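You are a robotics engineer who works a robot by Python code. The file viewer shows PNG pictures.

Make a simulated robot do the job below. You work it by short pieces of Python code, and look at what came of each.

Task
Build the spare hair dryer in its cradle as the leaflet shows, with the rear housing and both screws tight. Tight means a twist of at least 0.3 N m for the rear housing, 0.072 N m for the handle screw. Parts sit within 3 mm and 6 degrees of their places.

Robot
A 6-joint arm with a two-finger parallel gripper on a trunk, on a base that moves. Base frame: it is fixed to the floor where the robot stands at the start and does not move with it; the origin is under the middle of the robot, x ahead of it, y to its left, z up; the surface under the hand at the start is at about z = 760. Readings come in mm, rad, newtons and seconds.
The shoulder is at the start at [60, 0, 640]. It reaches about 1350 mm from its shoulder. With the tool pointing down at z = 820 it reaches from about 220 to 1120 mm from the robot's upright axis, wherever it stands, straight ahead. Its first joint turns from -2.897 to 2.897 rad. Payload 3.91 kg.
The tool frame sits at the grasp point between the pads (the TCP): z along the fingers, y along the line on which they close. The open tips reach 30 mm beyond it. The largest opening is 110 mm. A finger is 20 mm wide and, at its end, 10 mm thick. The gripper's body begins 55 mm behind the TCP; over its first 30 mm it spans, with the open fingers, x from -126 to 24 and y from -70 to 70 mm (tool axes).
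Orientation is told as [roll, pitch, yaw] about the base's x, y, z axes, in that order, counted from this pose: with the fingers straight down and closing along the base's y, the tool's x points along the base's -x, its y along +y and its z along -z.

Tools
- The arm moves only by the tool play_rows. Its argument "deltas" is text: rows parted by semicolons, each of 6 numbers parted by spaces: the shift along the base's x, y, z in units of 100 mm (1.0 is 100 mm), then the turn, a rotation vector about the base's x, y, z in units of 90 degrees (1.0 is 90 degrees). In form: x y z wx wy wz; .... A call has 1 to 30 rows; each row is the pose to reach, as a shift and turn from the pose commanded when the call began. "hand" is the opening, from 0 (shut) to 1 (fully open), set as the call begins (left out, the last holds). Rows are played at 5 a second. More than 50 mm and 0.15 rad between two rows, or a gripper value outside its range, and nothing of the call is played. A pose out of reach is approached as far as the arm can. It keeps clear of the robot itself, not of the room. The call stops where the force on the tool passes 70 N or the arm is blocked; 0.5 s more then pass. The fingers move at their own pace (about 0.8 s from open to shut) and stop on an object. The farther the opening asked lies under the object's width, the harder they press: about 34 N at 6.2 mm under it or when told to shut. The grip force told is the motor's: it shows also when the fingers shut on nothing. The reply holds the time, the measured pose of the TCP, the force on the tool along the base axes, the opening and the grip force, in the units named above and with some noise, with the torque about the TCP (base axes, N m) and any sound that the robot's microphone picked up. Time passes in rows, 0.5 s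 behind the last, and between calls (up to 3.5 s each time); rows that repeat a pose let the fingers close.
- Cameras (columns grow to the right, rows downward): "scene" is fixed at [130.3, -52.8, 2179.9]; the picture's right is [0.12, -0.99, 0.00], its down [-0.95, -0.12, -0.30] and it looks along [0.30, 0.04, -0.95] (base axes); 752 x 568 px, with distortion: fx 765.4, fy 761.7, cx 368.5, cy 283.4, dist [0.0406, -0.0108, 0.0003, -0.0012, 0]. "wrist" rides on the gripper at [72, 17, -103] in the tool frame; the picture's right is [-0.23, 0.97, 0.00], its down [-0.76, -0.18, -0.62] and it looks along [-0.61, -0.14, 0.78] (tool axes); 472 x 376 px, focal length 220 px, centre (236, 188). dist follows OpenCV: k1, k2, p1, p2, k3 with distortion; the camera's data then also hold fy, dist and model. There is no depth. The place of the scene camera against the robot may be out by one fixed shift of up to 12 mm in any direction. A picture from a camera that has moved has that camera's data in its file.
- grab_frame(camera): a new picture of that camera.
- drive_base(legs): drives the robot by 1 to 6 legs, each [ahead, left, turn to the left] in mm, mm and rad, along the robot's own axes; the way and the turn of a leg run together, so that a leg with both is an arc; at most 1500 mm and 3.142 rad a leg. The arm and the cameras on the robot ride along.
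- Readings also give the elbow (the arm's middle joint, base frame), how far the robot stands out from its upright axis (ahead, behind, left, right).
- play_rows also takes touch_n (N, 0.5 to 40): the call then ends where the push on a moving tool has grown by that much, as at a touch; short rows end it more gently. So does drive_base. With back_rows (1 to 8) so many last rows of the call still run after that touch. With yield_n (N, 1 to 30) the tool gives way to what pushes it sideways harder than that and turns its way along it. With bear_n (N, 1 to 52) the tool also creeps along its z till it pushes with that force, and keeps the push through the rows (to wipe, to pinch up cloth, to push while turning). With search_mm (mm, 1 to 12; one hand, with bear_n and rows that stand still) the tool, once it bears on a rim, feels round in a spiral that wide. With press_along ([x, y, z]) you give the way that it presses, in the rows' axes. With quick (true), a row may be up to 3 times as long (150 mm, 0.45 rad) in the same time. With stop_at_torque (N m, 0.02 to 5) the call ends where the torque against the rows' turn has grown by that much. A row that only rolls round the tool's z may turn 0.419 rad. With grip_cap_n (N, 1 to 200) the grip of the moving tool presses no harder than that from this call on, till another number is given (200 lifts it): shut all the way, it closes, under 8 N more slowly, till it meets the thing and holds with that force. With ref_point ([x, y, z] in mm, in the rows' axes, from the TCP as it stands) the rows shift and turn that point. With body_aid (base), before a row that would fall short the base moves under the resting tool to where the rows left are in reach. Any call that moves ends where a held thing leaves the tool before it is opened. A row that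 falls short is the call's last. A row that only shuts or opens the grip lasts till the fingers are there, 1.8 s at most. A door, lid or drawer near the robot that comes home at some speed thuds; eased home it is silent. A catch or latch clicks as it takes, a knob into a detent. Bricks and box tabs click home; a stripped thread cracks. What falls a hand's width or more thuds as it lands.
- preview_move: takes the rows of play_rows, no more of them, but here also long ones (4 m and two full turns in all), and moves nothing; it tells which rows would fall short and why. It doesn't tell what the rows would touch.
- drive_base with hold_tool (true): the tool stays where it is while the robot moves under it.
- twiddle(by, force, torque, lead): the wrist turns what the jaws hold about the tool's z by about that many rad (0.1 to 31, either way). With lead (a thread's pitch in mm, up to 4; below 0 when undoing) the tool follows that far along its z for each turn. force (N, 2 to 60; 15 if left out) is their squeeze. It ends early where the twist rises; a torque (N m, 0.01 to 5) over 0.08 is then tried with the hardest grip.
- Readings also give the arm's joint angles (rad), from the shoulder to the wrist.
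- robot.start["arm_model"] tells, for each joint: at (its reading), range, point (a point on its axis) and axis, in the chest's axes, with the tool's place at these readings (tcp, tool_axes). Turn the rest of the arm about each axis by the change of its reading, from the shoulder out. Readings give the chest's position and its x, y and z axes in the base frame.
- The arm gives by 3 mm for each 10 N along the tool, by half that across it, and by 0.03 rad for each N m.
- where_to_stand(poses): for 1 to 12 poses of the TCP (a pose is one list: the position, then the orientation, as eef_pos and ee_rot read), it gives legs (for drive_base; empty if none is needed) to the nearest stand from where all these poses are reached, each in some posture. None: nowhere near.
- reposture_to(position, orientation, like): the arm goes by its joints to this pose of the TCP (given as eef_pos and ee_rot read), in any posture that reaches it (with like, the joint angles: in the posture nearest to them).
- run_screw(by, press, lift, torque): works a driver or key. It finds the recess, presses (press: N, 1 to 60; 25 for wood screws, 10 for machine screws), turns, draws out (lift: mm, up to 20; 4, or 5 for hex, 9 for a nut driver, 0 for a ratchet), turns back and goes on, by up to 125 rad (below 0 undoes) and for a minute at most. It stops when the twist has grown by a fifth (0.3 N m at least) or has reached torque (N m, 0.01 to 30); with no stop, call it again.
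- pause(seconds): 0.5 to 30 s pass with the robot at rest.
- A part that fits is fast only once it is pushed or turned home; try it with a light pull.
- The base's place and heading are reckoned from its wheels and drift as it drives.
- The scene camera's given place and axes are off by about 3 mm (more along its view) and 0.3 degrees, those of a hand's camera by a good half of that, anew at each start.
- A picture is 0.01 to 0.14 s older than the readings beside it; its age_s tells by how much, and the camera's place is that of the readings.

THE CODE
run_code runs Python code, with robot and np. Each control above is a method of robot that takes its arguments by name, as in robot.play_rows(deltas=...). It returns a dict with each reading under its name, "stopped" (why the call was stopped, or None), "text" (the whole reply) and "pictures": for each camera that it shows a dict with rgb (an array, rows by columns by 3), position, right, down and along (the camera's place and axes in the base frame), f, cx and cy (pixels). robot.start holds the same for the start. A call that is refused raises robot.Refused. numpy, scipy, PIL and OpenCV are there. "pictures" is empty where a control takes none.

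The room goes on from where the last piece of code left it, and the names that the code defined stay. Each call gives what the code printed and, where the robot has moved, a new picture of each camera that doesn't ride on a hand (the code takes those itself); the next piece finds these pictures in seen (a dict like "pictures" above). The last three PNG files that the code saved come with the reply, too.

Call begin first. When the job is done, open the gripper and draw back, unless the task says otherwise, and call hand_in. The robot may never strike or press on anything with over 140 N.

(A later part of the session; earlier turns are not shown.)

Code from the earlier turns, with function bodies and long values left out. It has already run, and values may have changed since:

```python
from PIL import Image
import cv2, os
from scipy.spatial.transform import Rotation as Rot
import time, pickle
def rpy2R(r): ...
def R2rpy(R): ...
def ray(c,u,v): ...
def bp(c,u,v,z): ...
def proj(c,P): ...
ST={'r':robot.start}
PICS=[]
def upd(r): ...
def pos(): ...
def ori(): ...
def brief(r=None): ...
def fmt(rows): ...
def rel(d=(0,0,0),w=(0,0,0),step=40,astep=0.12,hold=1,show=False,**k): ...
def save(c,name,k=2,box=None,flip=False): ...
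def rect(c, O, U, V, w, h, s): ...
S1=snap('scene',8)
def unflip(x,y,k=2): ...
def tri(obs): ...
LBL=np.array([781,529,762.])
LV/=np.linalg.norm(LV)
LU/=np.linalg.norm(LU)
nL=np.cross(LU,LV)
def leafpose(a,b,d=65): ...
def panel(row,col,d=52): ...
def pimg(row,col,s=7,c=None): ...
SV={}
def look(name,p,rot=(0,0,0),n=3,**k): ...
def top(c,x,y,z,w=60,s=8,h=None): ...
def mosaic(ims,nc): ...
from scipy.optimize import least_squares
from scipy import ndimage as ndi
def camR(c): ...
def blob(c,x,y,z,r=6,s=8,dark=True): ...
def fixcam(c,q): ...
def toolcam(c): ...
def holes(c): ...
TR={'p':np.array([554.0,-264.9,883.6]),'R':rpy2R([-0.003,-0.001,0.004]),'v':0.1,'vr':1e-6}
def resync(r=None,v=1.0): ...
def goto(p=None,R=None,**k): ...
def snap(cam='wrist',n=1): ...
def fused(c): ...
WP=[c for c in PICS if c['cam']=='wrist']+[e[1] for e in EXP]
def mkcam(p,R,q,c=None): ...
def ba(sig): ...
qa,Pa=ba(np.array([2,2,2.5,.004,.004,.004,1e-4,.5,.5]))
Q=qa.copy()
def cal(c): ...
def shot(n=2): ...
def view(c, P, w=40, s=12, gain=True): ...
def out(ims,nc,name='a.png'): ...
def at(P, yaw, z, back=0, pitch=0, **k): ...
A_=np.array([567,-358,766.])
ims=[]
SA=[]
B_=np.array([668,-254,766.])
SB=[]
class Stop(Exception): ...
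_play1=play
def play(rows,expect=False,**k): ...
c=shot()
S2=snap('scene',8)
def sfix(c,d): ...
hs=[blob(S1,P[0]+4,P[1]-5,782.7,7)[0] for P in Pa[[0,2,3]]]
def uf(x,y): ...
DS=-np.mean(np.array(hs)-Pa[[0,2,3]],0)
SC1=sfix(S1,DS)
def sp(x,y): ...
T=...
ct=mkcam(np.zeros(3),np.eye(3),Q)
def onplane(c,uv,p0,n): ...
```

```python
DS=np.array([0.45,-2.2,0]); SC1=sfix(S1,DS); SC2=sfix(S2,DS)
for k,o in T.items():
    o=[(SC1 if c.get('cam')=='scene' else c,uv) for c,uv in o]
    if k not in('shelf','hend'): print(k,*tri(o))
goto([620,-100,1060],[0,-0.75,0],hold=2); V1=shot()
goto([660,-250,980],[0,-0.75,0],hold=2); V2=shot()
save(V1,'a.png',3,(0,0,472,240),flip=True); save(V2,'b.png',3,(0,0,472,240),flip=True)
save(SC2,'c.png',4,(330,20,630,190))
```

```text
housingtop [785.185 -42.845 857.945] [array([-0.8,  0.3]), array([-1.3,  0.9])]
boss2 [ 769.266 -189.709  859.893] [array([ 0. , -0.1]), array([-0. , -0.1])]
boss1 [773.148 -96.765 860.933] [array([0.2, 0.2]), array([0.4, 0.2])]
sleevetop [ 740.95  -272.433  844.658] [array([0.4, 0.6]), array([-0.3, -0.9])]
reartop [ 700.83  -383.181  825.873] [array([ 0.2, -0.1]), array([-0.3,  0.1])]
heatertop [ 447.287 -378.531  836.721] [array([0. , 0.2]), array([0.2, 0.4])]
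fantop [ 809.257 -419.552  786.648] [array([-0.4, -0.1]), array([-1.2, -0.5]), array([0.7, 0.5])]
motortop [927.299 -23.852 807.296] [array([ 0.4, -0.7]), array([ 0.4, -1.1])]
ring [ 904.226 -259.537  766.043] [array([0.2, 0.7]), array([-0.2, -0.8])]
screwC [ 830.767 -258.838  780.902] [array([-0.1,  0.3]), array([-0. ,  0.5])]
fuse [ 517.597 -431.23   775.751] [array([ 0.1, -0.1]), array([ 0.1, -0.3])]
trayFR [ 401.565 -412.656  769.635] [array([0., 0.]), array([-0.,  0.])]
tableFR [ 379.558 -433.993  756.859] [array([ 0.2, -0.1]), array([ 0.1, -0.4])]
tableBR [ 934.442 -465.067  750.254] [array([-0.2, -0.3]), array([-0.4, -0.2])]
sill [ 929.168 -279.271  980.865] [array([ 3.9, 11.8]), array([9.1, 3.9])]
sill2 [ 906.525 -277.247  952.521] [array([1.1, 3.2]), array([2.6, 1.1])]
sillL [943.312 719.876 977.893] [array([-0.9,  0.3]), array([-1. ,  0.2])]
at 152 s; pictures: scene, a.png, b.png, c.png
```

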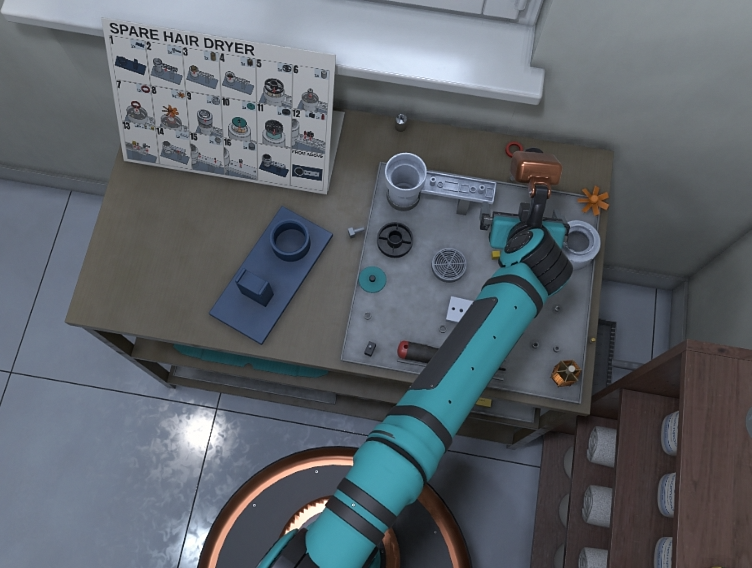

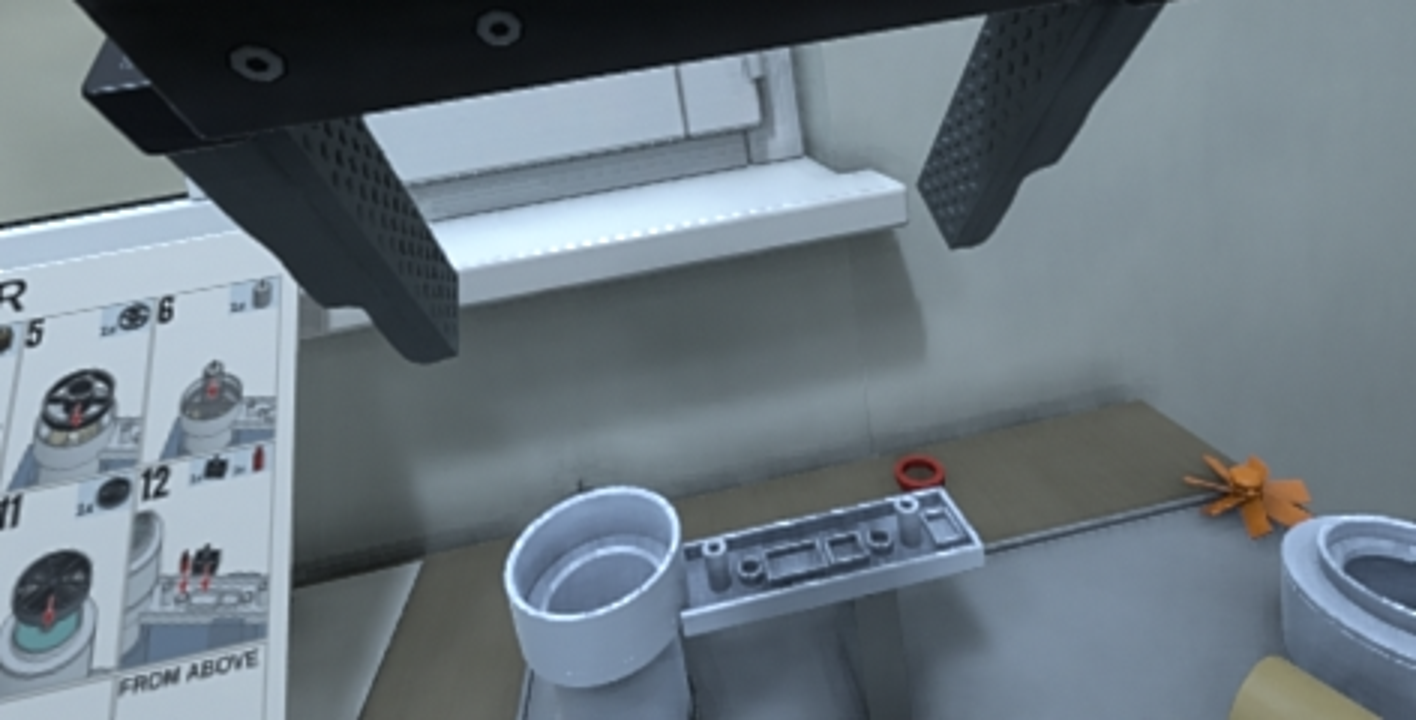

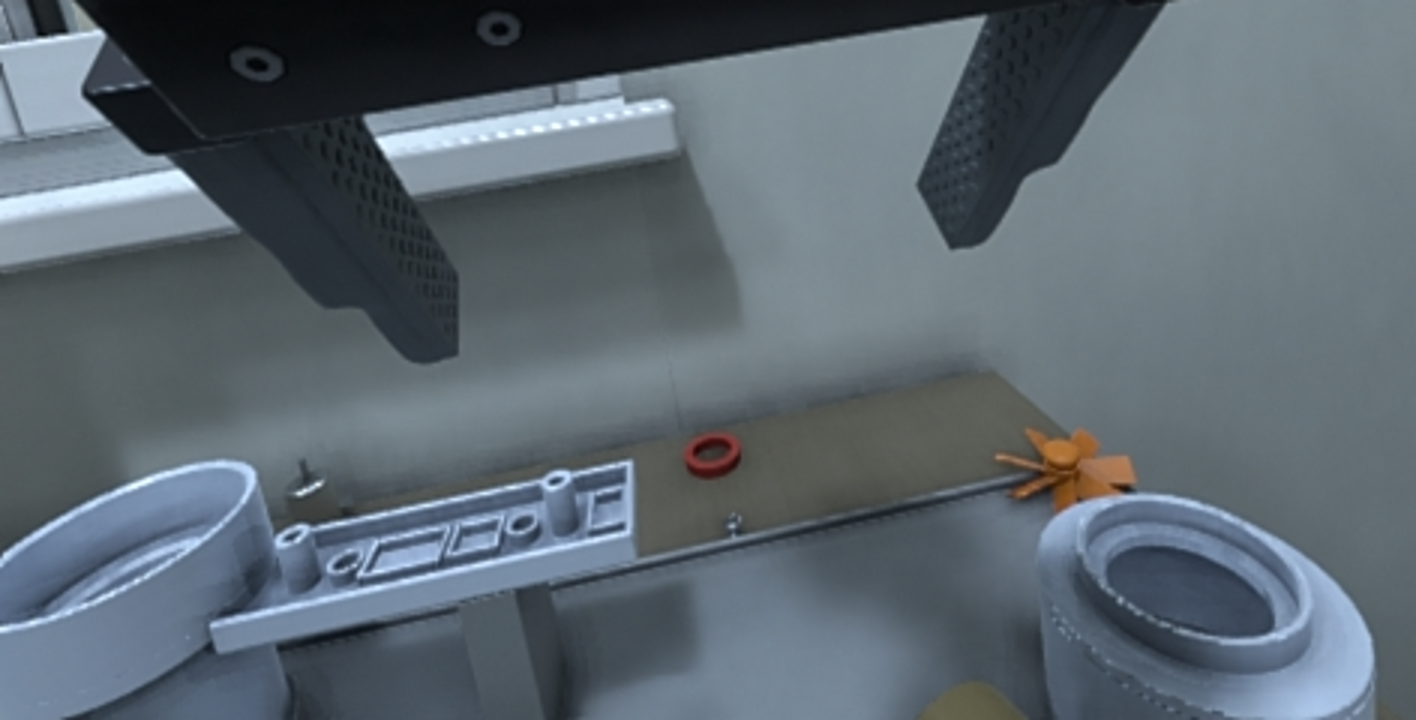

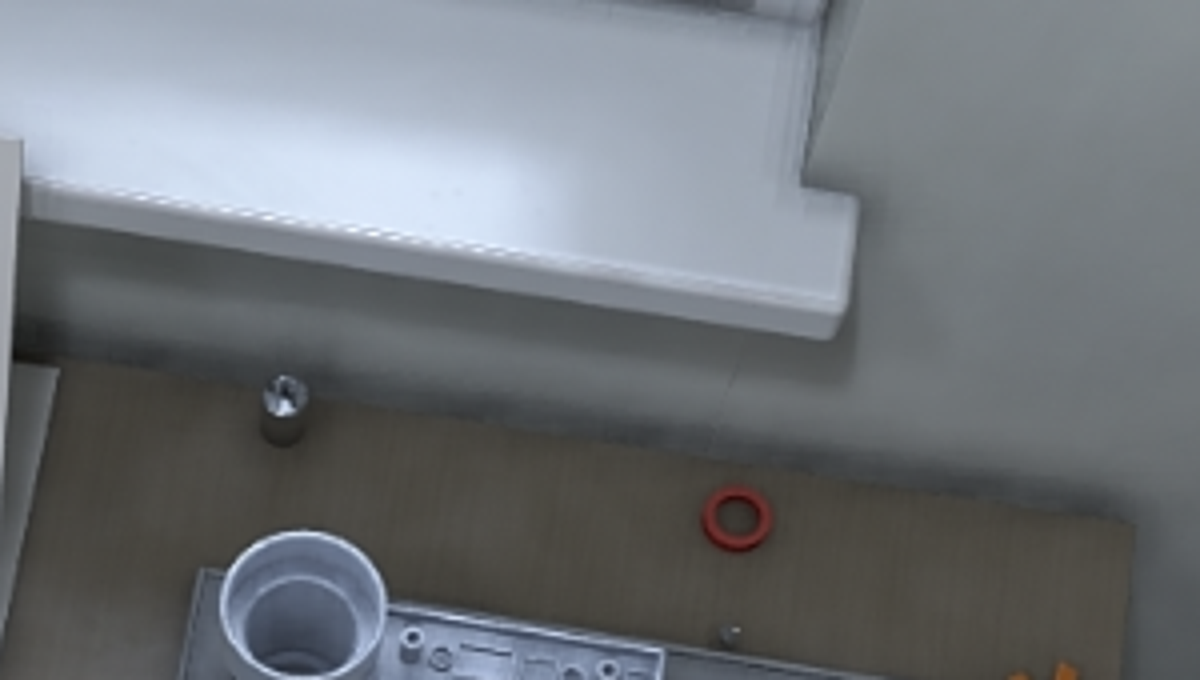

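```python
def sp2(x,y): return (330+x/4-.5,20+y/4-.5)
print('sill low',*tri([(SC2,sp2(832,339)),(V1,uf(906,222)),(V2,uf(681,151))]))
print('sill top',*tri([(SC2,sp2(842,303)),(V1,uf(905,186)),(V2,uf(674,107))]))
print('sill wall',*tri([(SC2,sp2(860,197)),(V1,uf(871,169))]))
print('tableBR',*tri([(SC2,sp2(1135,523)),(V1,uf(1141,400)),(V2,uf(992,371)),(SV['t2'],uf(897,82))]))
print('ring',*tri([(V1,uf(919,468)),(V2,uf(713,450)),(SV['t2'],uf(568,163))]))
print('screwC',*tri([(V2,uf(733,520)),(SV['t2'],uf(578,273))]))
print('motortop',*tri([(V1,uf(581,479)),(V2,uf(302,458)),(SV['t2'],uf(33,160))]))
print('fantop',*tri([(V1,uf(1245,476)),(V2,uf(1062,452))]))
print('housing',*tri([(V1,uf(592,553)),(SC2,sp2(303,606))]))
print('boss1',*tri([(V1,uf(713,548)),(V2,uf(294,536))]))
print('boss2',*tri([(V1,uf(907,505)),(V2,uf(556,480))]))
print('hend far',*tri([(V1,uf(945,486)),(V2,uf(633,461))]))
print('hend near low',*tri([(V1,uf(984,565)),(V2,uf(636,556))]))
print('shelf', *tri([(SC1,(604.5,391)),(SV['t4'],uf(1167,412))]), *tri([(SC1,(622,389)),(SV['t4'],uf(1167,412))]))
am=robot.start['arm_model']
def fk(q):
    # returns joint points in base frame
    Tm=np.eye(4); pts=[]; axs=[]
    for i in range(7):
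        p=np.array(am['point'][i]); a=np.array(am['axis'][i])
        pts.append(Tm[:3,:3]@p+Tm[:3,3]); axs.append(Tm[:3,:3]@a)
        if np.linalg.norm(a)>0:
            Ri=Rot.from_rotvec(a/np.linalg.norm(a)*(q[i]-am['at'][i])).as_matrix(); Ti=np.eye(4); Ti[:3,:3]=Ri; Ti[:3,3]=p-Ri@p; Tm=Tm@Ti
    C=np.array(ST['r']['chest axes']).T; o=np.array(ST['r']['chest position'])
    tcp=C@(Tm[:3,:3]@np.array(am['tcp'])+Tm[:3,3])+o; Rt=C@Tm[:3,:3]@np.array(am['tool_axes']).T
    return np.array(pts)@C.T+o,np.array(axs)@C.T,tcp,Rt
pts,axs,tcp,Rt=fk(ST['r']['joint angles']); print(pts,tcp,pos(),R2rpy(Rt))
# hand outline in scene picture: overlay the tool axes
im=seen['scene']['rgb'].copy(); sc=sfix(seen['scene'],DS); K=6; x0,y0=455,135
im=cv2.resize(im[y0:y0+170,x0:x0+150],None,fx=K,fy=K,interpolation=cv2.INTER_CUBIC)
def dr(P,col):
    uv=(proj(sc,np.array(P)@ori().T+pos())+.5-[x0,y0])*K; cv2.polylines(im,[uv.astype(np.int32)],False,col,1)
dr([[0,0,30],[0,0,-205]],(255,0,0))
for z in (-55,-85,-120): dr([[-126,-70,z],[24,-70,z],[24,70,z],[-126,70,z],[-126,-70,z]],(255,255,0))
dr([[0,-70,-205],[0,70,-205]],(0,255,0))
Image.fromarray(im).save('a.png')
```

```text
sill low [ 898.796 -269.262  951.771] [array([-0.2, -0.6]), array([-1.1, -0.1]), array([ 0.8, -0.2])]
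sill top [ 900.994 -269.958  976.378] [array([0.7, 0.1]), array([0.1, 0.1]), array([ 0.7, -0.3])]
sill wall [ 955.606 -271.714  978.89 ] [array([-0.7, -0.4]), array([-0.7,  0. ])]
tableBR [ 931.591 -463.38   755.035] [array([-0.6, -0.3]), array([-0.1, -0.2]), array([-0.1, -0.2]), array([-0.7,  0.4])]
ring [ 906.459 -259.776  765.699] [array([-0.3, -0.4]), array([0.4, 0.3]), array([-0.3,  0.2])]
screwC [ 835.372 -258.46   771.104] [array([0.5, 0.1]), array([-0.5, -0.1])]
motortop [931.631 -22.44  806.932] [array([0. , 0.4]), array([-0. , -0.4]), array([ 0.1, -0.1])]
fantop [ 811.075 -426.585  779.213] [array([0., 0.]), array([-0., -0.])]
housing [775.642 -43.973 869.783] [array([-0.9,  0.5]), array([-0.7,  0.1])]
boss1 [772.73  -97.243 858.478] [array([-0. ,  0.2]), array([ 0.1, -0.3])]
boss2 [ 765.783 -191.164  859.501] [array([0. , 0.2]), array([ 0. , -0.3])]
hend far [ 782.329 -219.021  849.636] [array([-0. , -0.2]), array([-0. ,  0.3])]
hend near low [ 744.651 -215.758  837.52 ] [array([0.1, 0.4]), array([ 0. , -0.5])]
shelf [ 424.91  -452.471  791.829] [array([ 0.8, -3.4]), array([-2.5, -6.6])] [ 440.652 -502.921  725.973] [array([ 0.1, -0.2]), array([-0.1, -0.4])]
[[  59.742   -0.595  489.903]
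 [  59.712   -0.596  639.904]
 [  42.856    8.453  816.666]
 [  43.843    7.805 1234.22 ]
 [ 202.854  -78.872 1231.613]
 [ 517.51  -250.398 1131.572]
 [ 565.335 -250.183 1080.455]] [ 657.503 -249.724  981.812] [ 660.8 -249.2  979.8] [ 0.001 -0.751  0.003]
at 152 s; pictures: a.png
```

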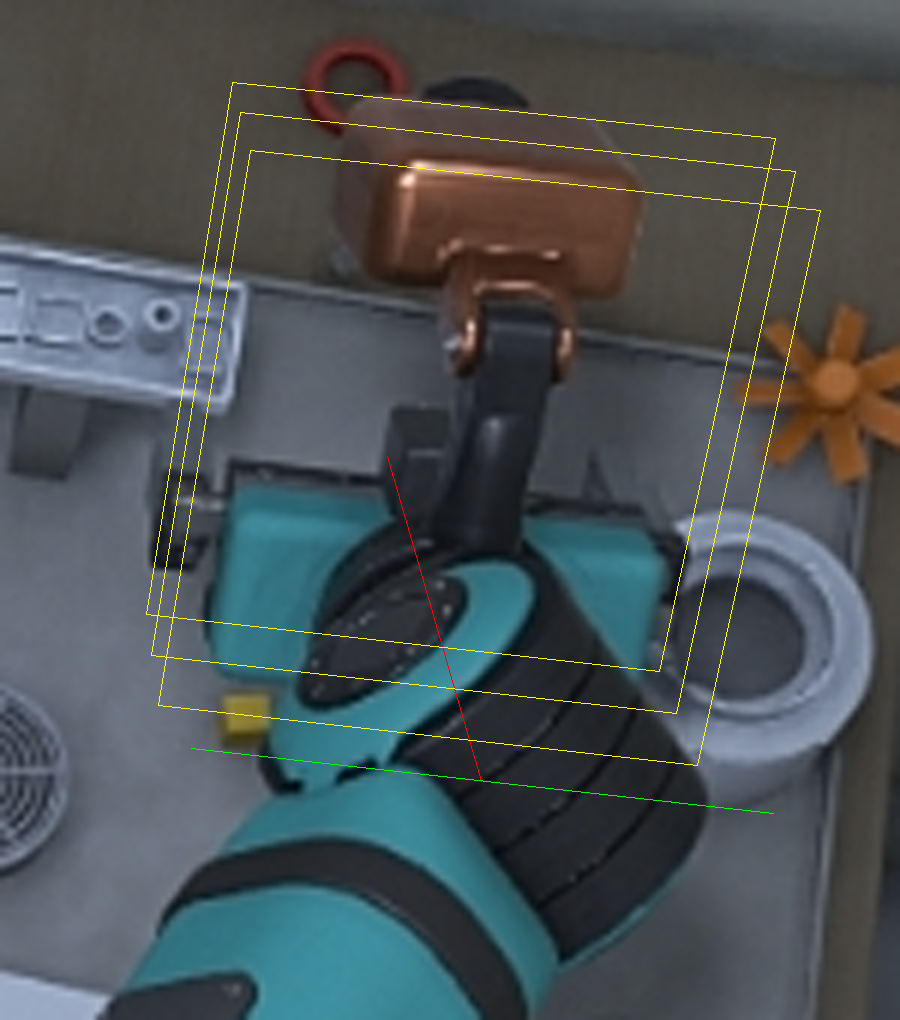

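```python
def grid(xs,ys,zs): return np.array(np.meshgrid(xs,ys,zs)).reshape(3,-1).T
def lin(a,b,st=8): return np.linspace(a,b,max(2,int(abs(b-a)/st)+1))
def boxpts(x0,x1,y0,y1,z0,z1,st=8):
    P=grid(lin(x0,x1,st),lin(y0,y1,st),lin(z0,z1,st))
    m=(P[:,0]==x0)|(P[:,0]==x1)|(P[:,1]==y0)|(P[:,1]==y1)|(P[:,2]==z0)|(P[:,2]==z1)
    return P[m]
def sph(c,r,n=120):
    i=np.arange(n)+.5; ph=np.arccos(1-2*i/n); th=np.pi*(1+5**.5)*i
    return np.array(c)+r*np.stack([np.cos(th)*np.sin(ph),np.sin(th)*np.sin(ph),np.cos(ph)],1)
BODY=np.vstack([boxpts(-25,25,-70,70,-130,-55,10),boxpts(-126,-55,-40,40,-125,-55,10),boxpts(-55,-25,-18,18,-145,-85,12),sph([72,17,-108],20,60),sph([0,0,-150],42,80),sph([0,0,-205],64,200)])
def fingerpts(w):
    a=np.vstack([boxpts(-10,10,w/2,w/2+10,2,30,4),boxpts(-10,10,w/2,w/2+15,-55,2,6)]); b=a*[1,-1,1]; return np.vstack([a,b])
def sd_box(P,c,h,yaw=0,R=None):
    R=Rot.from_euler('z',yaw).as_matrix() if R is None else R
    q=np.abs((P-c)@R)-h
    return np.linalg.norm(np.maximum(q,0),axis=1)+np.minimum(q.max(1),0)
def sd_cyl(P,x,y,r,z0,z1,ri=None):
    rho=np.hypot(P[:,0]-x,P[:,1]-y)
    a=rho-r if ri is None else np.abs(rho-(r+ri)/2)-(r-ri)/2
    q=np.stack([a,np.abs(P[:,2]-(z0+z1)/2)-(z1-z0)/2],1)
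    return np.linalg.norm(np.maximum(q,0),axis=1)+np.minimum(q.max(1),0)
def Bx(x,y,lx,ly,z0,z1,yaw=0): return lambda P: sd_box(P,np.array([x,y,(z0+z1)/2]),np.array([lx/2,ly/2,(z1-z0)/2]),yaw)
def Cy(x,y,r,z0,z1,ri=None): return lambda P: sd_cyl(P,x,y,r,z0,z1,ri)
ty=-0.053
OB=dict(table=Bx(682,51,554,1000,700,760,ty),tray=Bx(620,-200,425,455,750,764,ty),wall=Bx(1168,0,400,3000,0,2500,ty),sill=Bx(1023,222,200,1005,949,981,-0.048),shelf=Bx(45,-700,820,420,0,1130,ty),
 leaflet=lambda P: sd_box(P,LBL+210*LU+150*LV-8*nL,np.array([212,152,11]),R=np.stack([LU,LV,nL],1)),leafback=Bx(860,313,170,425,760,790,-0.064),
 housing=Cy(777,-43,39,760,873),handle=Bx(768,-148,46,145,832,861,-0.06),hpost=Bx(770,-165,30,24,760,835),
 spider=Cy(674,-40,36,760,787),filt=Cy(587,-5,28,760,777),grille=Cy(632,-148,35,760,780),cap=Cy(665,-237,11,760,780),fanpin=Cy(665,-263,6,760,775),knob=Cy(620,-286,8,760,777),
 sleeve=Bx(648,-310,86,52,760,815,0.12),rear=Cy(697,-384,44,760,828),fan=Cy(811,-426,32,760,782),heater=Cy(443,-378,27,760,840),
 cover=Bx(545,-218,50,136,760,785,-0.09),screwA=Cy(572,-363,5,760,775),screwC=Cy(835,-258,5,760,772),ring=Cy(905,-260,18,760,768),motor=Cy(931,-22,12,760,808),
 fuse=Cy(518,-431,5,760,780),lamp=Cy(487,-175,5,760,785),switch=Cy(450,-18,16,760,787),driver=Bx(450,-130,36,110,760,797,-0.05),shaft=Bx(443,-235,10,110,760,783,-0.05),cord=Cy(682,40,22,760,778),
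 cplate=Bx(577,190,260,118,760,768,np.radians(156)),cring=Cy(644,162,37,760,803),cpost=Bx(534,210,28,56,760,848,np.radians(156)))
HELD=[None]
def clearance(p,R,w,skip=()):
    Pt=[BODY,fingerpts(w)]+([HELD[0]] if HELD[0] is not None else [])
    P=np.vstack(Pt)@R.T+p; res={}
    for k,f in OB.items():
        if k in skip: continue
        d=f(P); i=d.argmin(); res[k]=(d[i],np.vstack(Pt)[i])
    return res
def check(rows,hand=None,skip=(),margin=5):
    w0=ST['r']['grip_width']; ws={w0} if hand is None else {w0,hand*110}
    prev=np.zeros(6); bad={}
    for d in rows:
        d=np.array(d,float); n=int(np.ceil(max(np.linalg.norm(d[:3]-prev[:3])/10,np.linalg.norm(d[3:]-prev[3:])/0.06,1e-9)))
        for j in range(n):
            e=prev+(d-prev)*(j+1)/n
            for w in ws:
                for k,(dd,pt) in clearance(TR['p']+e[:3],Rot.from_rotvec(e[3:]).as_matrix()@TR['R'],w,skip).items():
                    if dd<margin and dd<bad.get(k,(99,))[0]: bad[k]=(round(dd,1),pt.round(),(TR['p']+e[:3]).round())
        prev=d
    return bad
_play2=play
def play(rows,skip=(),margin=5,**k):
    if skip!='all':
        bad=check(rows,k.get('hand'),skip,margin)
        if bad: raise Stop('would collide: %s'%bad)
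    return _play2(rows,**k)
def near(p,rot,w=110,n=4,skip=()):
    R=rpy2R(rot) if np.shape(rot)==(3,) else rot
    return [(k,round(v[0],1),tuple(v[1].round())) for k,v in sorted(clearance(np.array(p,float),R,w,skip).items(),key=lambda kv:kv[1][0])[:n]]
# overlay check of the obstacle map
t=time.time(); print(near(TR['p'],TR['R']),time.time()-t)
xs,ys=np.meshgrid(np.arange(980,370,-1.5),np.arange(320,-480,-1.5),indexing='ij')
im=rect(SC2,[980,320,775],[0,-1,0],[-1,0,0],800,610,2)
for k,f in OB.items():
    if k in('table','wall','sill','leaflet','tray'): continue
    m=np.zeros(xs.shape,bool)
    for z in (765,): m|=(f(np.stack([xs.ravel(),ys.ravel(),np.full(xs.size,z)],1))<0).reshape(xs.shape)
    cs,_=cv2.findContours(m.astype(np.uint8),cv2.RETR_EXTERNAL,cv2.CHAIN_APPROX_NONE); cv2.polylines(im,[c*3 for c in cs],True,(0,255,0),1)
Image.fromarray(im).save('a.png')
```

```text
[('handle', np.float64(113.4), (np.float64(10.0), np.float64(55.0), np.float64(30.0))), ('rear', np.float64(126.6), (np.float64(10.0), np.float64(-65.0), np.float64(30.0))), ('sleeve', np.float64(136.2), (np.float64(10.0), np.float64(-55.0), np.float64(30.0))), ('hpost', np.float64(142.2), (np.float64(10.0), np.float64(65.0), np.float64(30.0)))] 0.008651256561279297
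at 152 s; pictures: a.png
```

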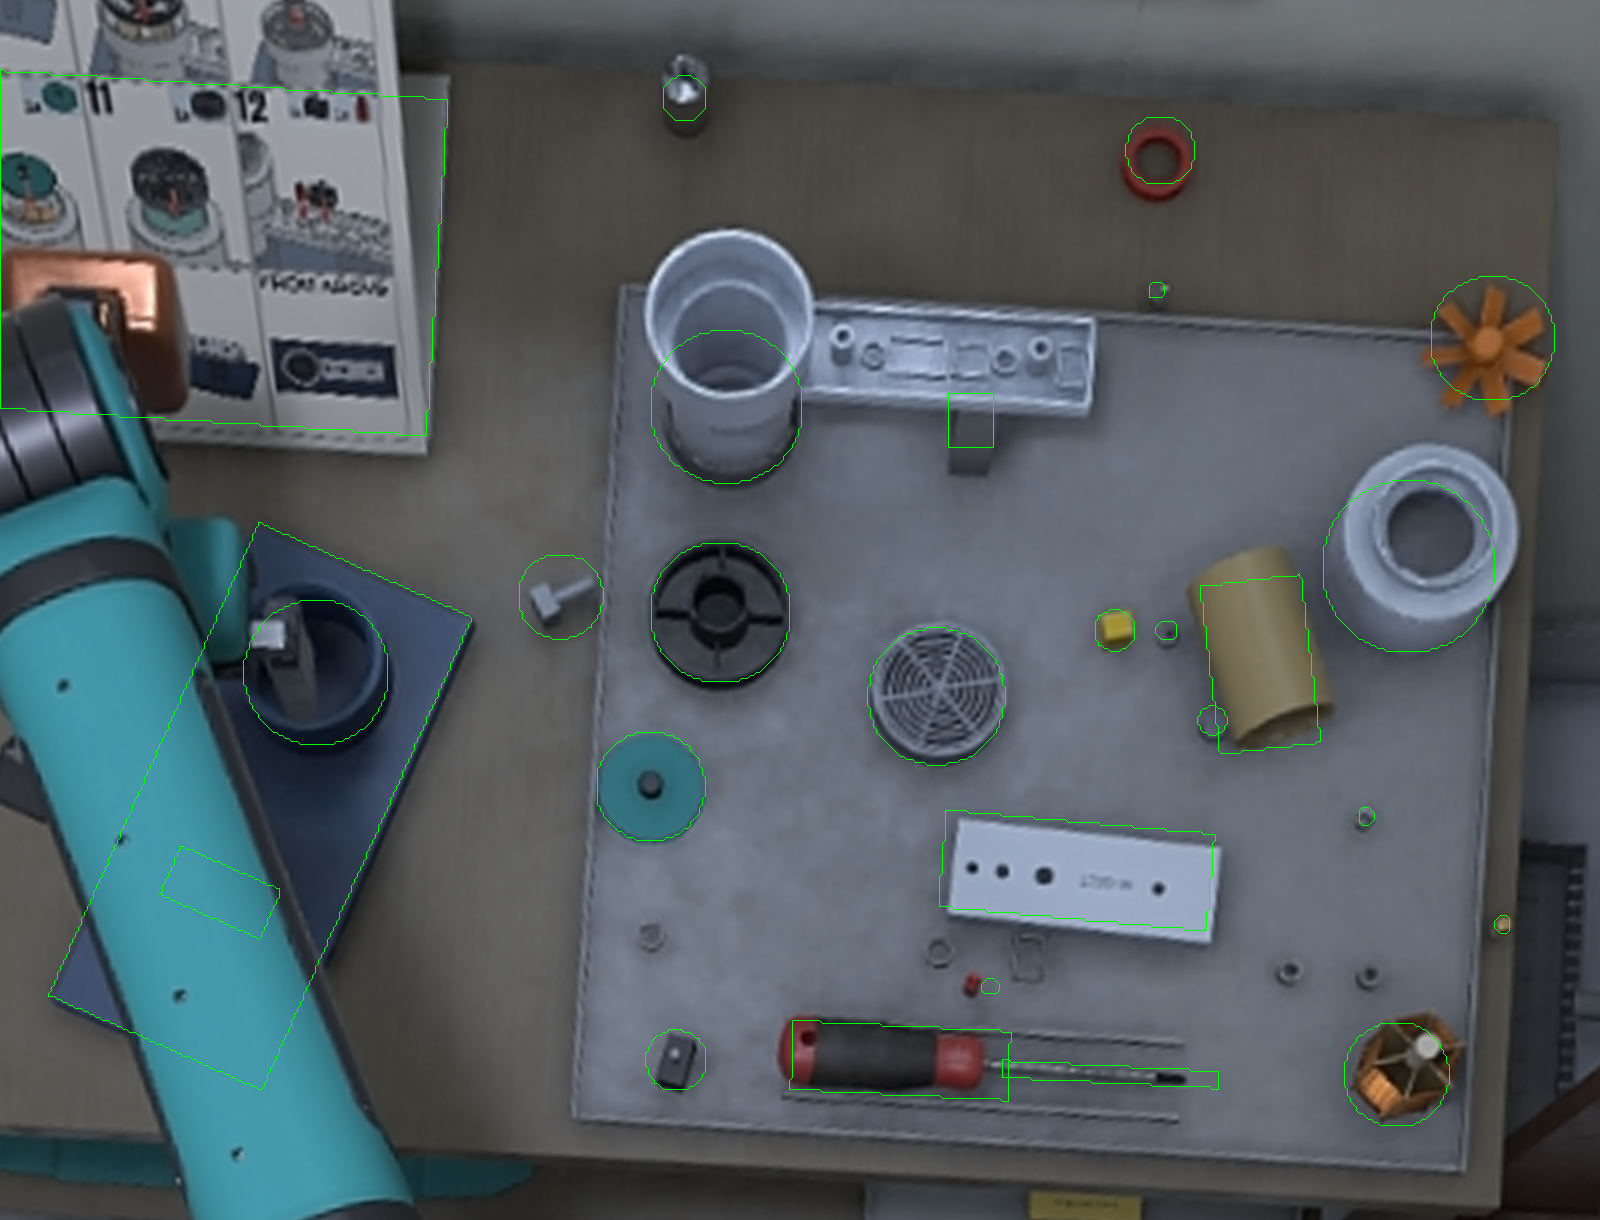

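```python
OB.update(lamp=Cy(487,-166,5,760,785),driver=Bx(450,-122,38,108,760,797,-0.05),shaft=Bx(443,-225,10,102,760,783,-0.05),sleeve=Bx(648,-310,88,54,760,815,0.25),hpost=Bx(764,-165,36,26,760,835),leafback=Bx(860,313,190,425,760,775,-0.064))
def near(p,rot,w=110,n=4,skip=()):
    R=rpy2R(rot) if np.shape(rot)==(3,) else rot
    return [(k,round(float(v[0]),1),[int(x) for x in v[1]]) for k,v in sorted(clearance(np.array(p,float),R,w,skip).items(),key=lambda kv:kv[1][0])[:n]]
HV=[]; CV=[]
goto([700,-80,960],[0,0,0])
for p,yaw in (([755,-60,930],0),([775,-80,925],0.8),([775,-100,925],1.52),([775,-45,925],1.52)):
    goto(p,[0,0,yaw],hold=2); HV.append(shot())
goto([640,100,940],[0,0,1.0])
for p,yaw in (([620,175,900],1.1),([600,180,895],0.3),([600,180,895],-0.42),([600,180,895],-1.3),([560,200,895],-0.42)):
    goto(p,[0,0,yaw],hold=2); CV.append(shot())
out([top(c,775,-120,858,260,3,110) for c in HV],2,'a.png')
out([top(c,600,180,800,170,3,200) for c in CV],3,'b.png')
brief()
```

```text
t 171.3 pos [559.4 200.5 895.7] rot [-0.002  0.001 -0.423] F [ 0.1  0.1 -0.2] T [ 0.    0.   -0.01] w 109.8 gf 0.1 stop None
   | mean force: [-0.33, 0.22, -0.34]
   | joints allow a turn about the tool's z of: [2.094, -3.665]
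   | stops so far: 2, the hardest at 98 N
at 171 s; pictures: scene, a.png, b.png
```

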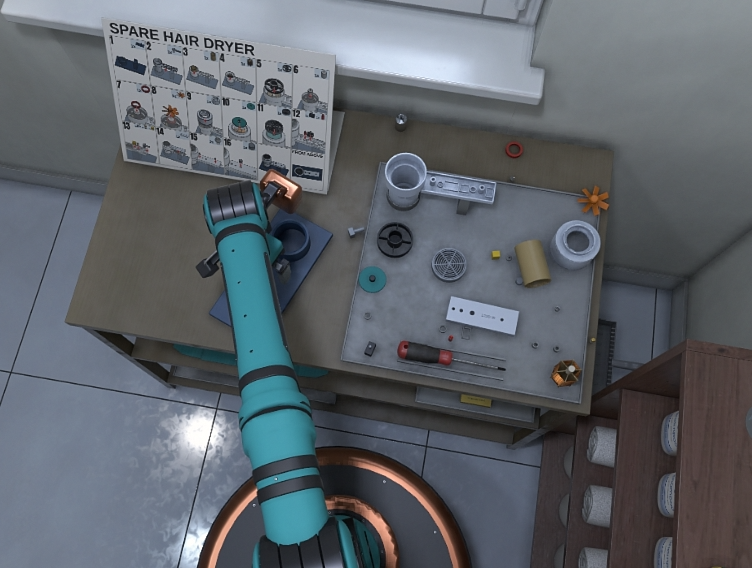

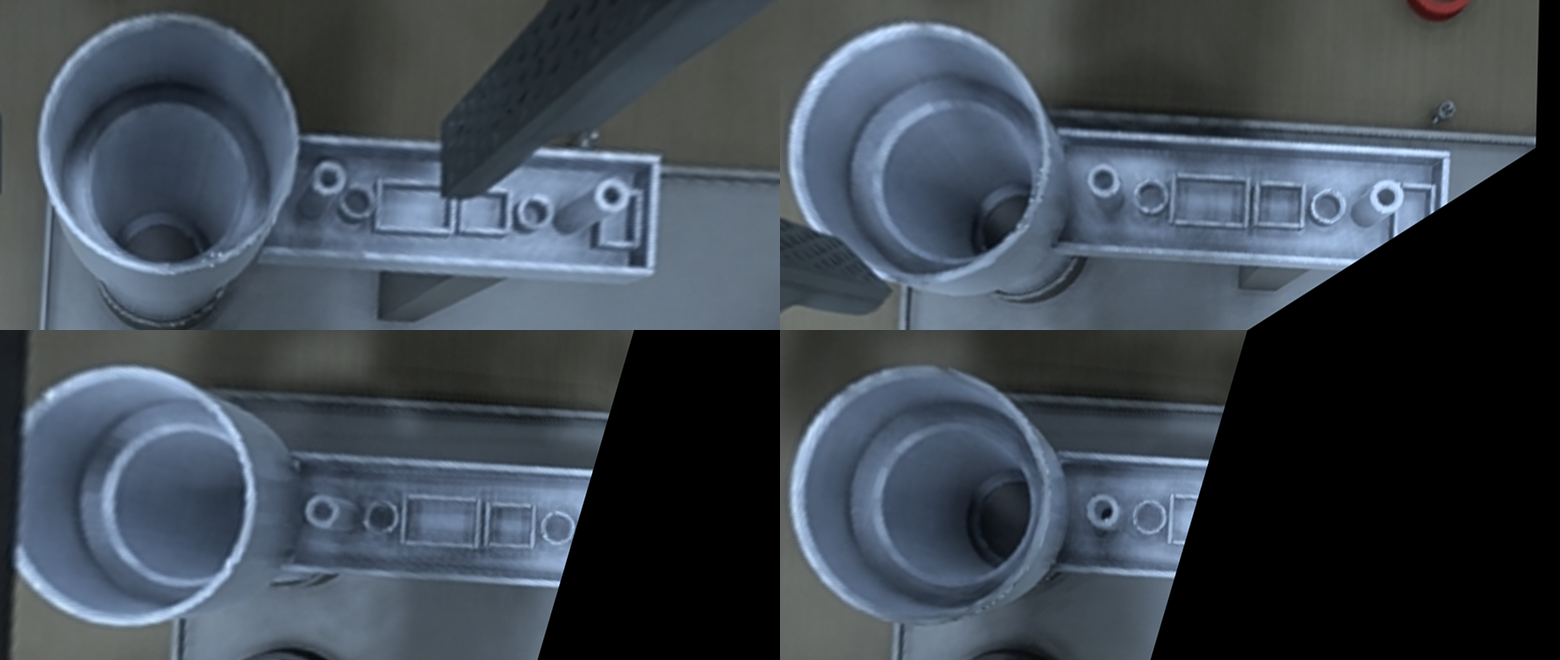

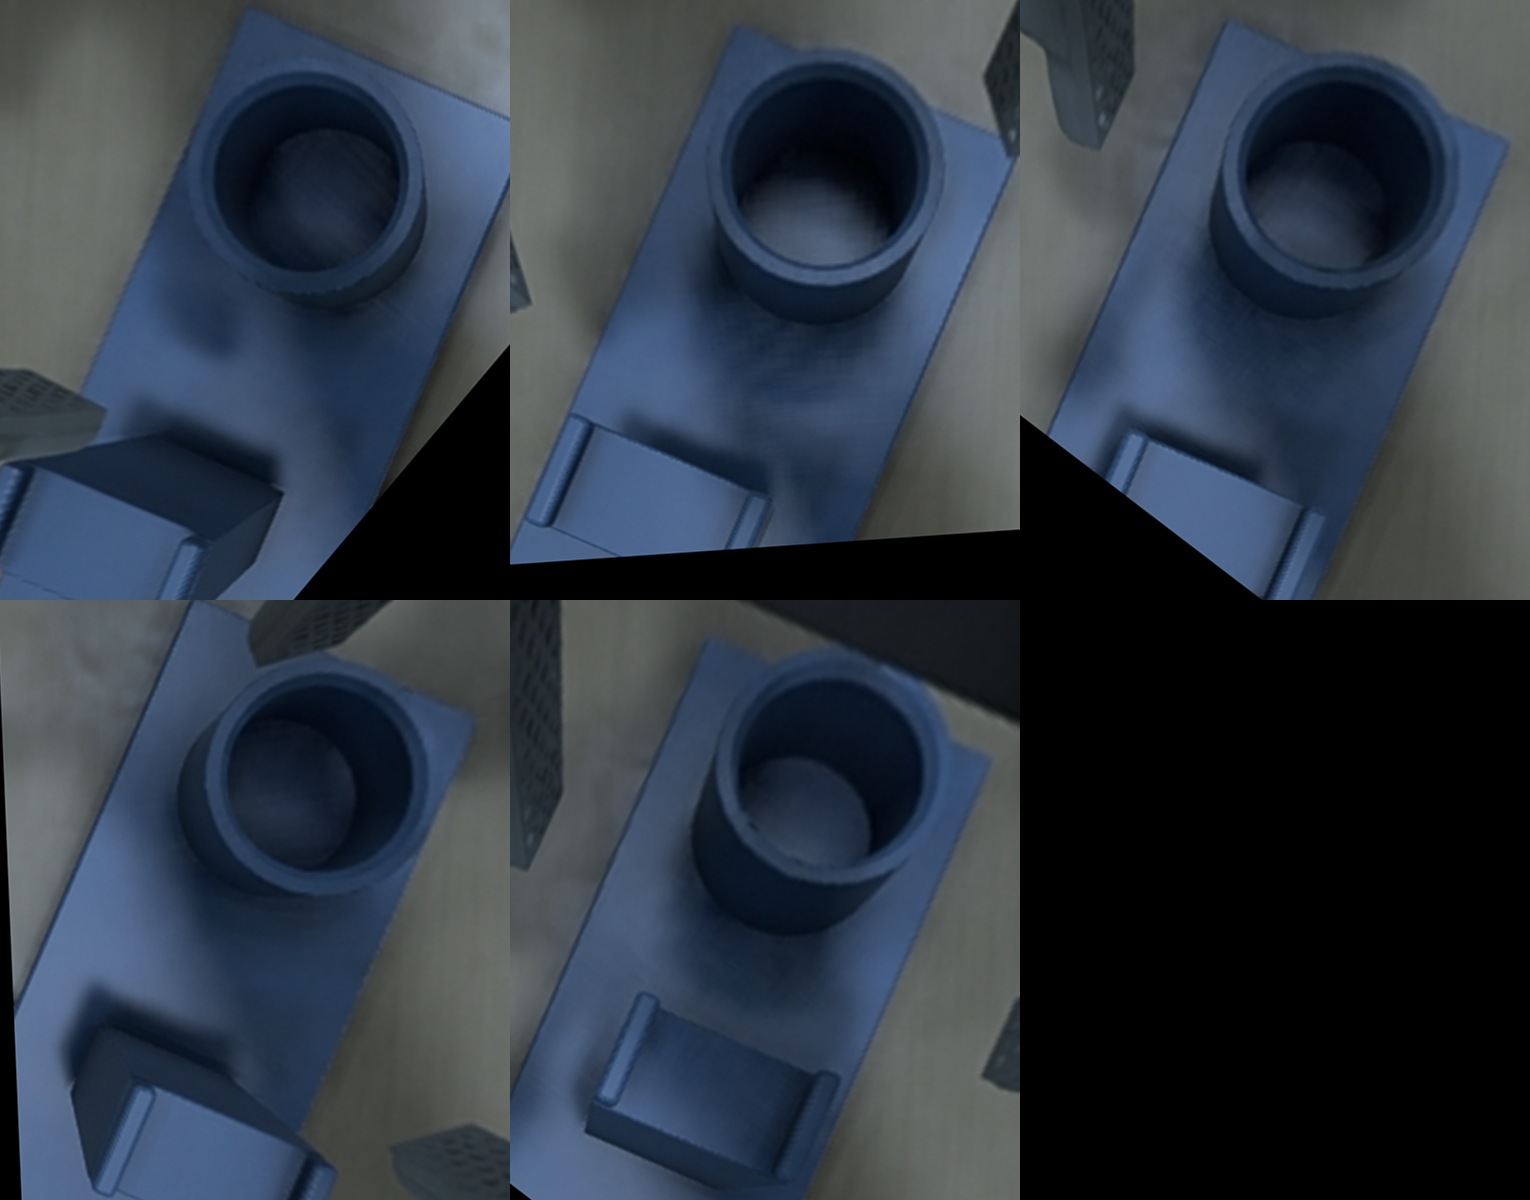

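```python
def handmask(c):
    if 'tp' not in c: return np.zeros(c['rgb'].shape[:2],bool)
    if 'mask' in c: return c['mask']
    m=np.zeros((376,472),np.uint8); w=c.get('w',110)
    for s in (1,-1):
        for b in ((-10.5,10.5,w/2-.7,w/2+10.5,2,30.5),(-10.5,10.5,w/2-.7,w/2+16,-55,3)):
            P=grid(b[:2],np.array(b[2:4])*s,b[4:]); cv2.fillConvexPoly(m,cv2.convexHull(np.round(proj(ct,P)).astype(np.int32)),1)
    cv2.fillConvexPoly(m,np.array([[60,238],[425,185],[472,185],[472,376],[0,376],[0,260]],np.int32),1)
    c['mask']=cv2.dilate(m,np.ones((3,3),np.uint8))>0; return c['mask']
def samp(img,uv): 
    sh=uv.shape[:-1]; u=uv.reshape(-1,2)
    if img.ndim==2: return ndi.map_coordinates(img,[u[:,1],u[:,0]],order=1,mode='nearest').reshape(sh)
    return np.stack([ndi.map_coordinates(img[...,k],[u[:,1],u[:,0]],order=1,mode='nearest') for k in range(img.shape[2])],-1).reshape(sh+(-1,))
def edges(c,P,Nw,rng,pol=0,chan=None,thr=1.5):
    # P: 3D points, Nw: 3D outward directions. pol=+1: brighter outward
    uv=proj(c,P); n=proj(c,P+0.1*Nw[0])-uv if False else None
    t=proj(c,P+0.1*Nw[1])-uv; t/=np.linalg.norm(t,axis=1,keepdims=True)+1e-12
    n=np.stack([t[:,1],-t[:,0]],1); o=proj(c,P+0.1*Nw[0])-uv; n*=np.sign((n*o).sum(1))[:,None]
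    s=np.arange(-rng-1,rng+1.01,0.1); img=c['rgb'].astype(float)
    if chan is not None: img=img@np.array(chan,float)
    elif pol: img=img.mean(2)
    pr=np.mean([samp(img,uv[:,None]+n[:,None]*s[None,:,None]+t[:,None]*k) for k in (-1,0,1)],0)
    g=ndi.gaussian_filter1d(pr,5,axis=1,order=1)*10
    g=g*pol if pol else (np.linalg.norm(g,axis=2)/1.7 if g.ndim==3 else np.abs(g))
    g2=g*np.exp(-(s/rng)**2/1.5); g2[:,:10]=-1; g2[:,-10:]=-1
    i=g2.argmax(1)
    for it in range(6):
        ar=np.arange(len(i)); i=np.clip(i+(g[ar,np.minimum(i+1,len(s)-1)]>g[ar,i]).astype(int)-(g[ar,i-1]>g[ar,i]).astype(int),1,len(s)-2)
    e=uv+n*s[i][:,None]; gm=g[np.arange(len(i)),i]
    H,W=c['rgb'].shape[:2]
    ok=(e[:,0]>2)&(e[:,0]<W-3)&(e[:,1]>2)&(e[:,1]<H-3)&(gm>thr)&(np.abs(s[i])<rng)
    ok&=samp(handmask(c).astype(float),e)<0.01
    return e,n,ok
def fitmodel(cs,model,x0,rngs=(4,2.5,1.5),fix=(),verbose=True,prior=None):
    # model(x,c)-> list of (P,(Nout,Tan),opts)
    x=np.array(x0,float); fr=[i for i in range(len(x)) if i not in fix]
    for rng in rngs:
        E=[[edges(c,P,N,rng,**o) for P,N,o in model(x,c)] for c in cs]
        def res(y,split=False):
            xx=x.copy(); xx[fr]=y; r=[]
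            for c,Ec in zip(cs,E):
                r.append(np.concatenate([(((proj(c,P)-e)*n).sum(1))[ok] for (P,N,o),(e,n,ok) in zip(model(xx,c),Ec)]))
            if split: return r
            if prior: r.append(np.array([(xx[i]-m)/s for i,m,s in prior]))
            return np.concatenate(r)
        s=least_squares(res,x[fr],loss='cauchy',f_scale=0.5); x[fr]=s.x
    if verbose: print('fit',x.round(3),'n',[len(r) for r in res(s.x,True)],'mad',[round(float(np.median(np.abs(r))),2) if len(r) else None for r in res(s.x,True)])
    return x
def circ(x,y,z,r,a0=0,a1=2*np.pi,n=72,**o):
    a=np.linspace(a0,a1,n,endpoint=False); N=np.stack([np.cos(a),np.sin(a),0*a],1); Tn=np.stack([-np.sin(a),np.cos(a),0*a],1)
    return (np.array([x,y,z])+r*N,(N,Tn),o)
def seg(A,B,N,n=20,**o):
    A=np.array(A,float);B=np.array(B,float); t=np.linspace(0.08,0.92,n)[:,None]; Tn=(B-A)/np.linalg.norm(B-A)
    return (A+t*(B-A),(np.tile(N,(n,1)).astype(float),np.tile(Tn,(n,1))),o)
def az(c,x,y): return np.arctan2(y-c['position'][1],x-c['position'][0])   # direction away from the camera
def overlay(c,curves,P,w,s=None,gain=True):
    s=s or 480/w; im=view(c,P,w,s,gain); P=np.array(P,float); d=P-c['position']; D=np.linalg.norm(d); d/=D
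    r=np.cross(d,[0,0,1.])
    if np.linalg.norm(r)<0.05: r=-np.array(c['right'])
    r/=np.linalg.norm(r); dn=np.cross(d,r)
    for cv in curves:
        X=(cv[0] if isinstance(cv,tuple) else np.atleast_2d(cv))-c['position']; X=X*(D/(X@d))[:,None]
        for u,v in zip((X@r+w/2)*s,(X@dn+w/2)*s): cv2.circle(im,(int(u),int(v)),1,(255,60,0),-1)
    return im
def m_h(x,c):
    a=az(c,x[0],x[1]); return [circ(x[0],x[1],x[2],x[3],a-1.5,a+1.5,pol=-1),circ(x[0],x[1],x[2],x[4],a+1.7,a+4.6,pol=1)]
xh=fitmodel(HV,m_h,[776,-44,870,37.5,35.5],rngs=(6,3,2,1.5))
def m_c(x,c):
    a=az(c,x[0],x[1]); return [circ(x[0],x[1],x[2],x[3],a+1.7,a+4.6,pol=1),circ(x[0],x[1],x[2],x[4],a+2.2,a+4.1,pol=-1),circ(x[0],x[1],x[5],x[3],a-1.3,a+1.3,pol=1)]
xc=fitmodel(CV,m_c,[641,163,806,30,37,804],rngs=(6,3,2,1.5))
out([overlay(c,m_h(xh,c),xh[:3],100) for c in HV[::2]+HV[3:]]+[overlay(c,m_c(xc,c),xc[:3],100) for c in CV[::2]],3)
```

```text
fit [772.382 -45.115 873.374  40.228  35.922] n [131, 127, 95, 129] mad [0.41, 0.39, 0.31, 0.38]
fit [638.687 161.059 808.791  33.05   37.566 809.365] n [196, 216, 216, 216, 157] mad [0.22, 0.31, 0.1, 0.18, 0.3]
at 171 s; pictures: a.png
```

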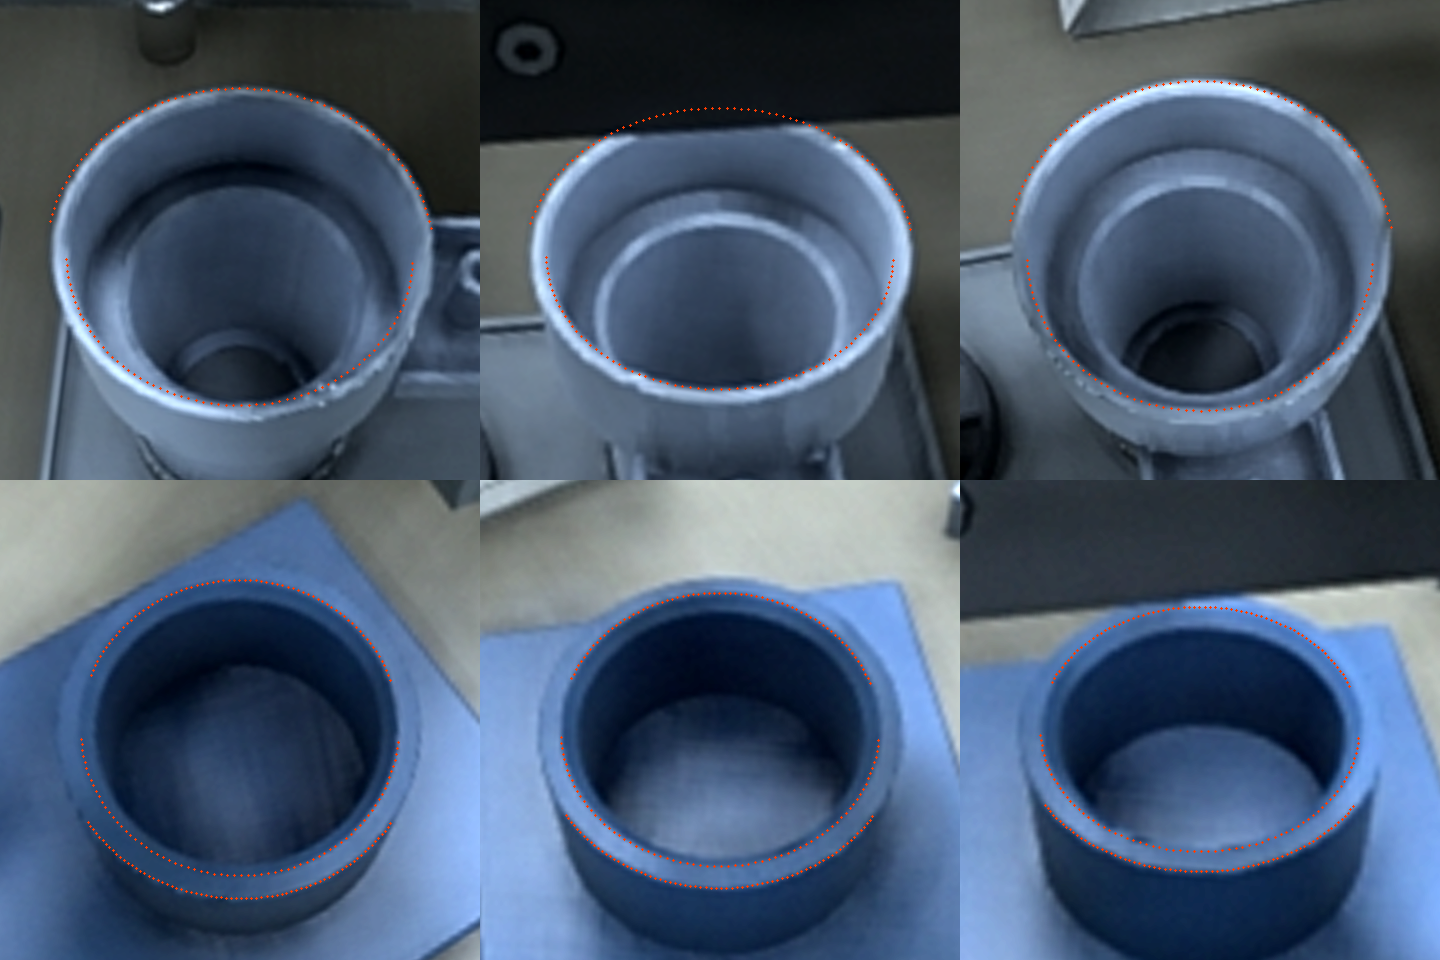

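```python
def fr2(x,y,a):
    u=np.array([np.cos(a),np.sin(a),0]); v=np.array([-np.sin(a),np.cos(a),0]); o=np.array([x,y,0.]); return (lambda s,t,z: o+s*u+t*v+[0,0,z]),u,v
def topf(c,x,y,a,z,s0,s1,hw,s=6):
    f,u,v=fr2(x,y,a); im=rect(c,f(s0,hw,z),u,-v,s1-s0,2*hw,s).astype(float)
    m=im.sum(2)>0; lo=np.percentile(im[m],0.5)*.7; im=np.clip((im-lo)/(np.percentile(im[m],99.7)-lo)*245,0,255).astype(np.uint8)
    for k in range(int(np.ceil(s0/10))*10,int(s1),10):
        cv2.line(im,(int((k-s0)*s),0),(int((k-s0)*s),8),(255,255,0),1)
        if k%20==0: cv2.putText(im,str(k),(int((k-s0)*s)+2,18),0,0.4,(255,255,0),1)
        cv2.line(im,(int((k-s0)*s)-2,int(hw*s)),(int((k-s0)*s)+2,int(hw*s)),(255,0,0),1)
    for k in range(-int(hw/10)*10,int(hw)+1,10): cv2.line(im,(0,int((hw-k)*s)),(8,int((hw-k)*s)),(255,255,0),1)
    return im
def m_hd(x,c):
    f,u,v=fr2(xh[0],xh[1],x[0]); z=x[1]; o=[]
    o.append(seg(f(50,x[2],z),f(170,x[2],z),v,40,pol=-1)); o.append(seg(f(50,x[3],z),f(170,x[3],z),-v,40,pol=-1))
    return o
xd=fitmodel(HV,m_hd,[-1.63,849.6,20,-20],rngs=(4,2,1.5))
def m_cp(x,c):
    f,u,v=fr2(xc[0],xc[1],x[0]); z=x[1]
    return [seg(f(-50,x[2],z),f(160,x[2],z),v,60,chan=(1,0,-1),pol=1),seg(f(-50,x[3],z),f(160,x[3],z),-v,60,chan=(1,0,-1),pol=1)]
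xp=fitmodel(CV+[SV['cr']],m_cp,[np.radians(156),766,58,-58],rngs=(6,3,2))
out([topf(c,xh[0],xh[1],xd[0],843,30,190,30,5) for c in HV[:2]+[SV['t2']][:0]]+[topf(c,xc[0],xc[1],xp[0],z,30,190,30,5) for c,z in ((CV[4],845),(CV[0],845),(CV[1],845),(SV['cr'],845))],2)
```

```text
fit [ -1.63  848.238  21.163 -20.781] n [61, 71, 60, 18] mad [0.1, 0.09, 0.1, 0.1]
fit [  2.735 769.599  59.641 -59.698] n [88, 106, 108, 109, 120, 117] mad [0.2, 0.1, 0.1, 0.29, 0.4, 0.1]
at 171 s; pictures: a.png
```

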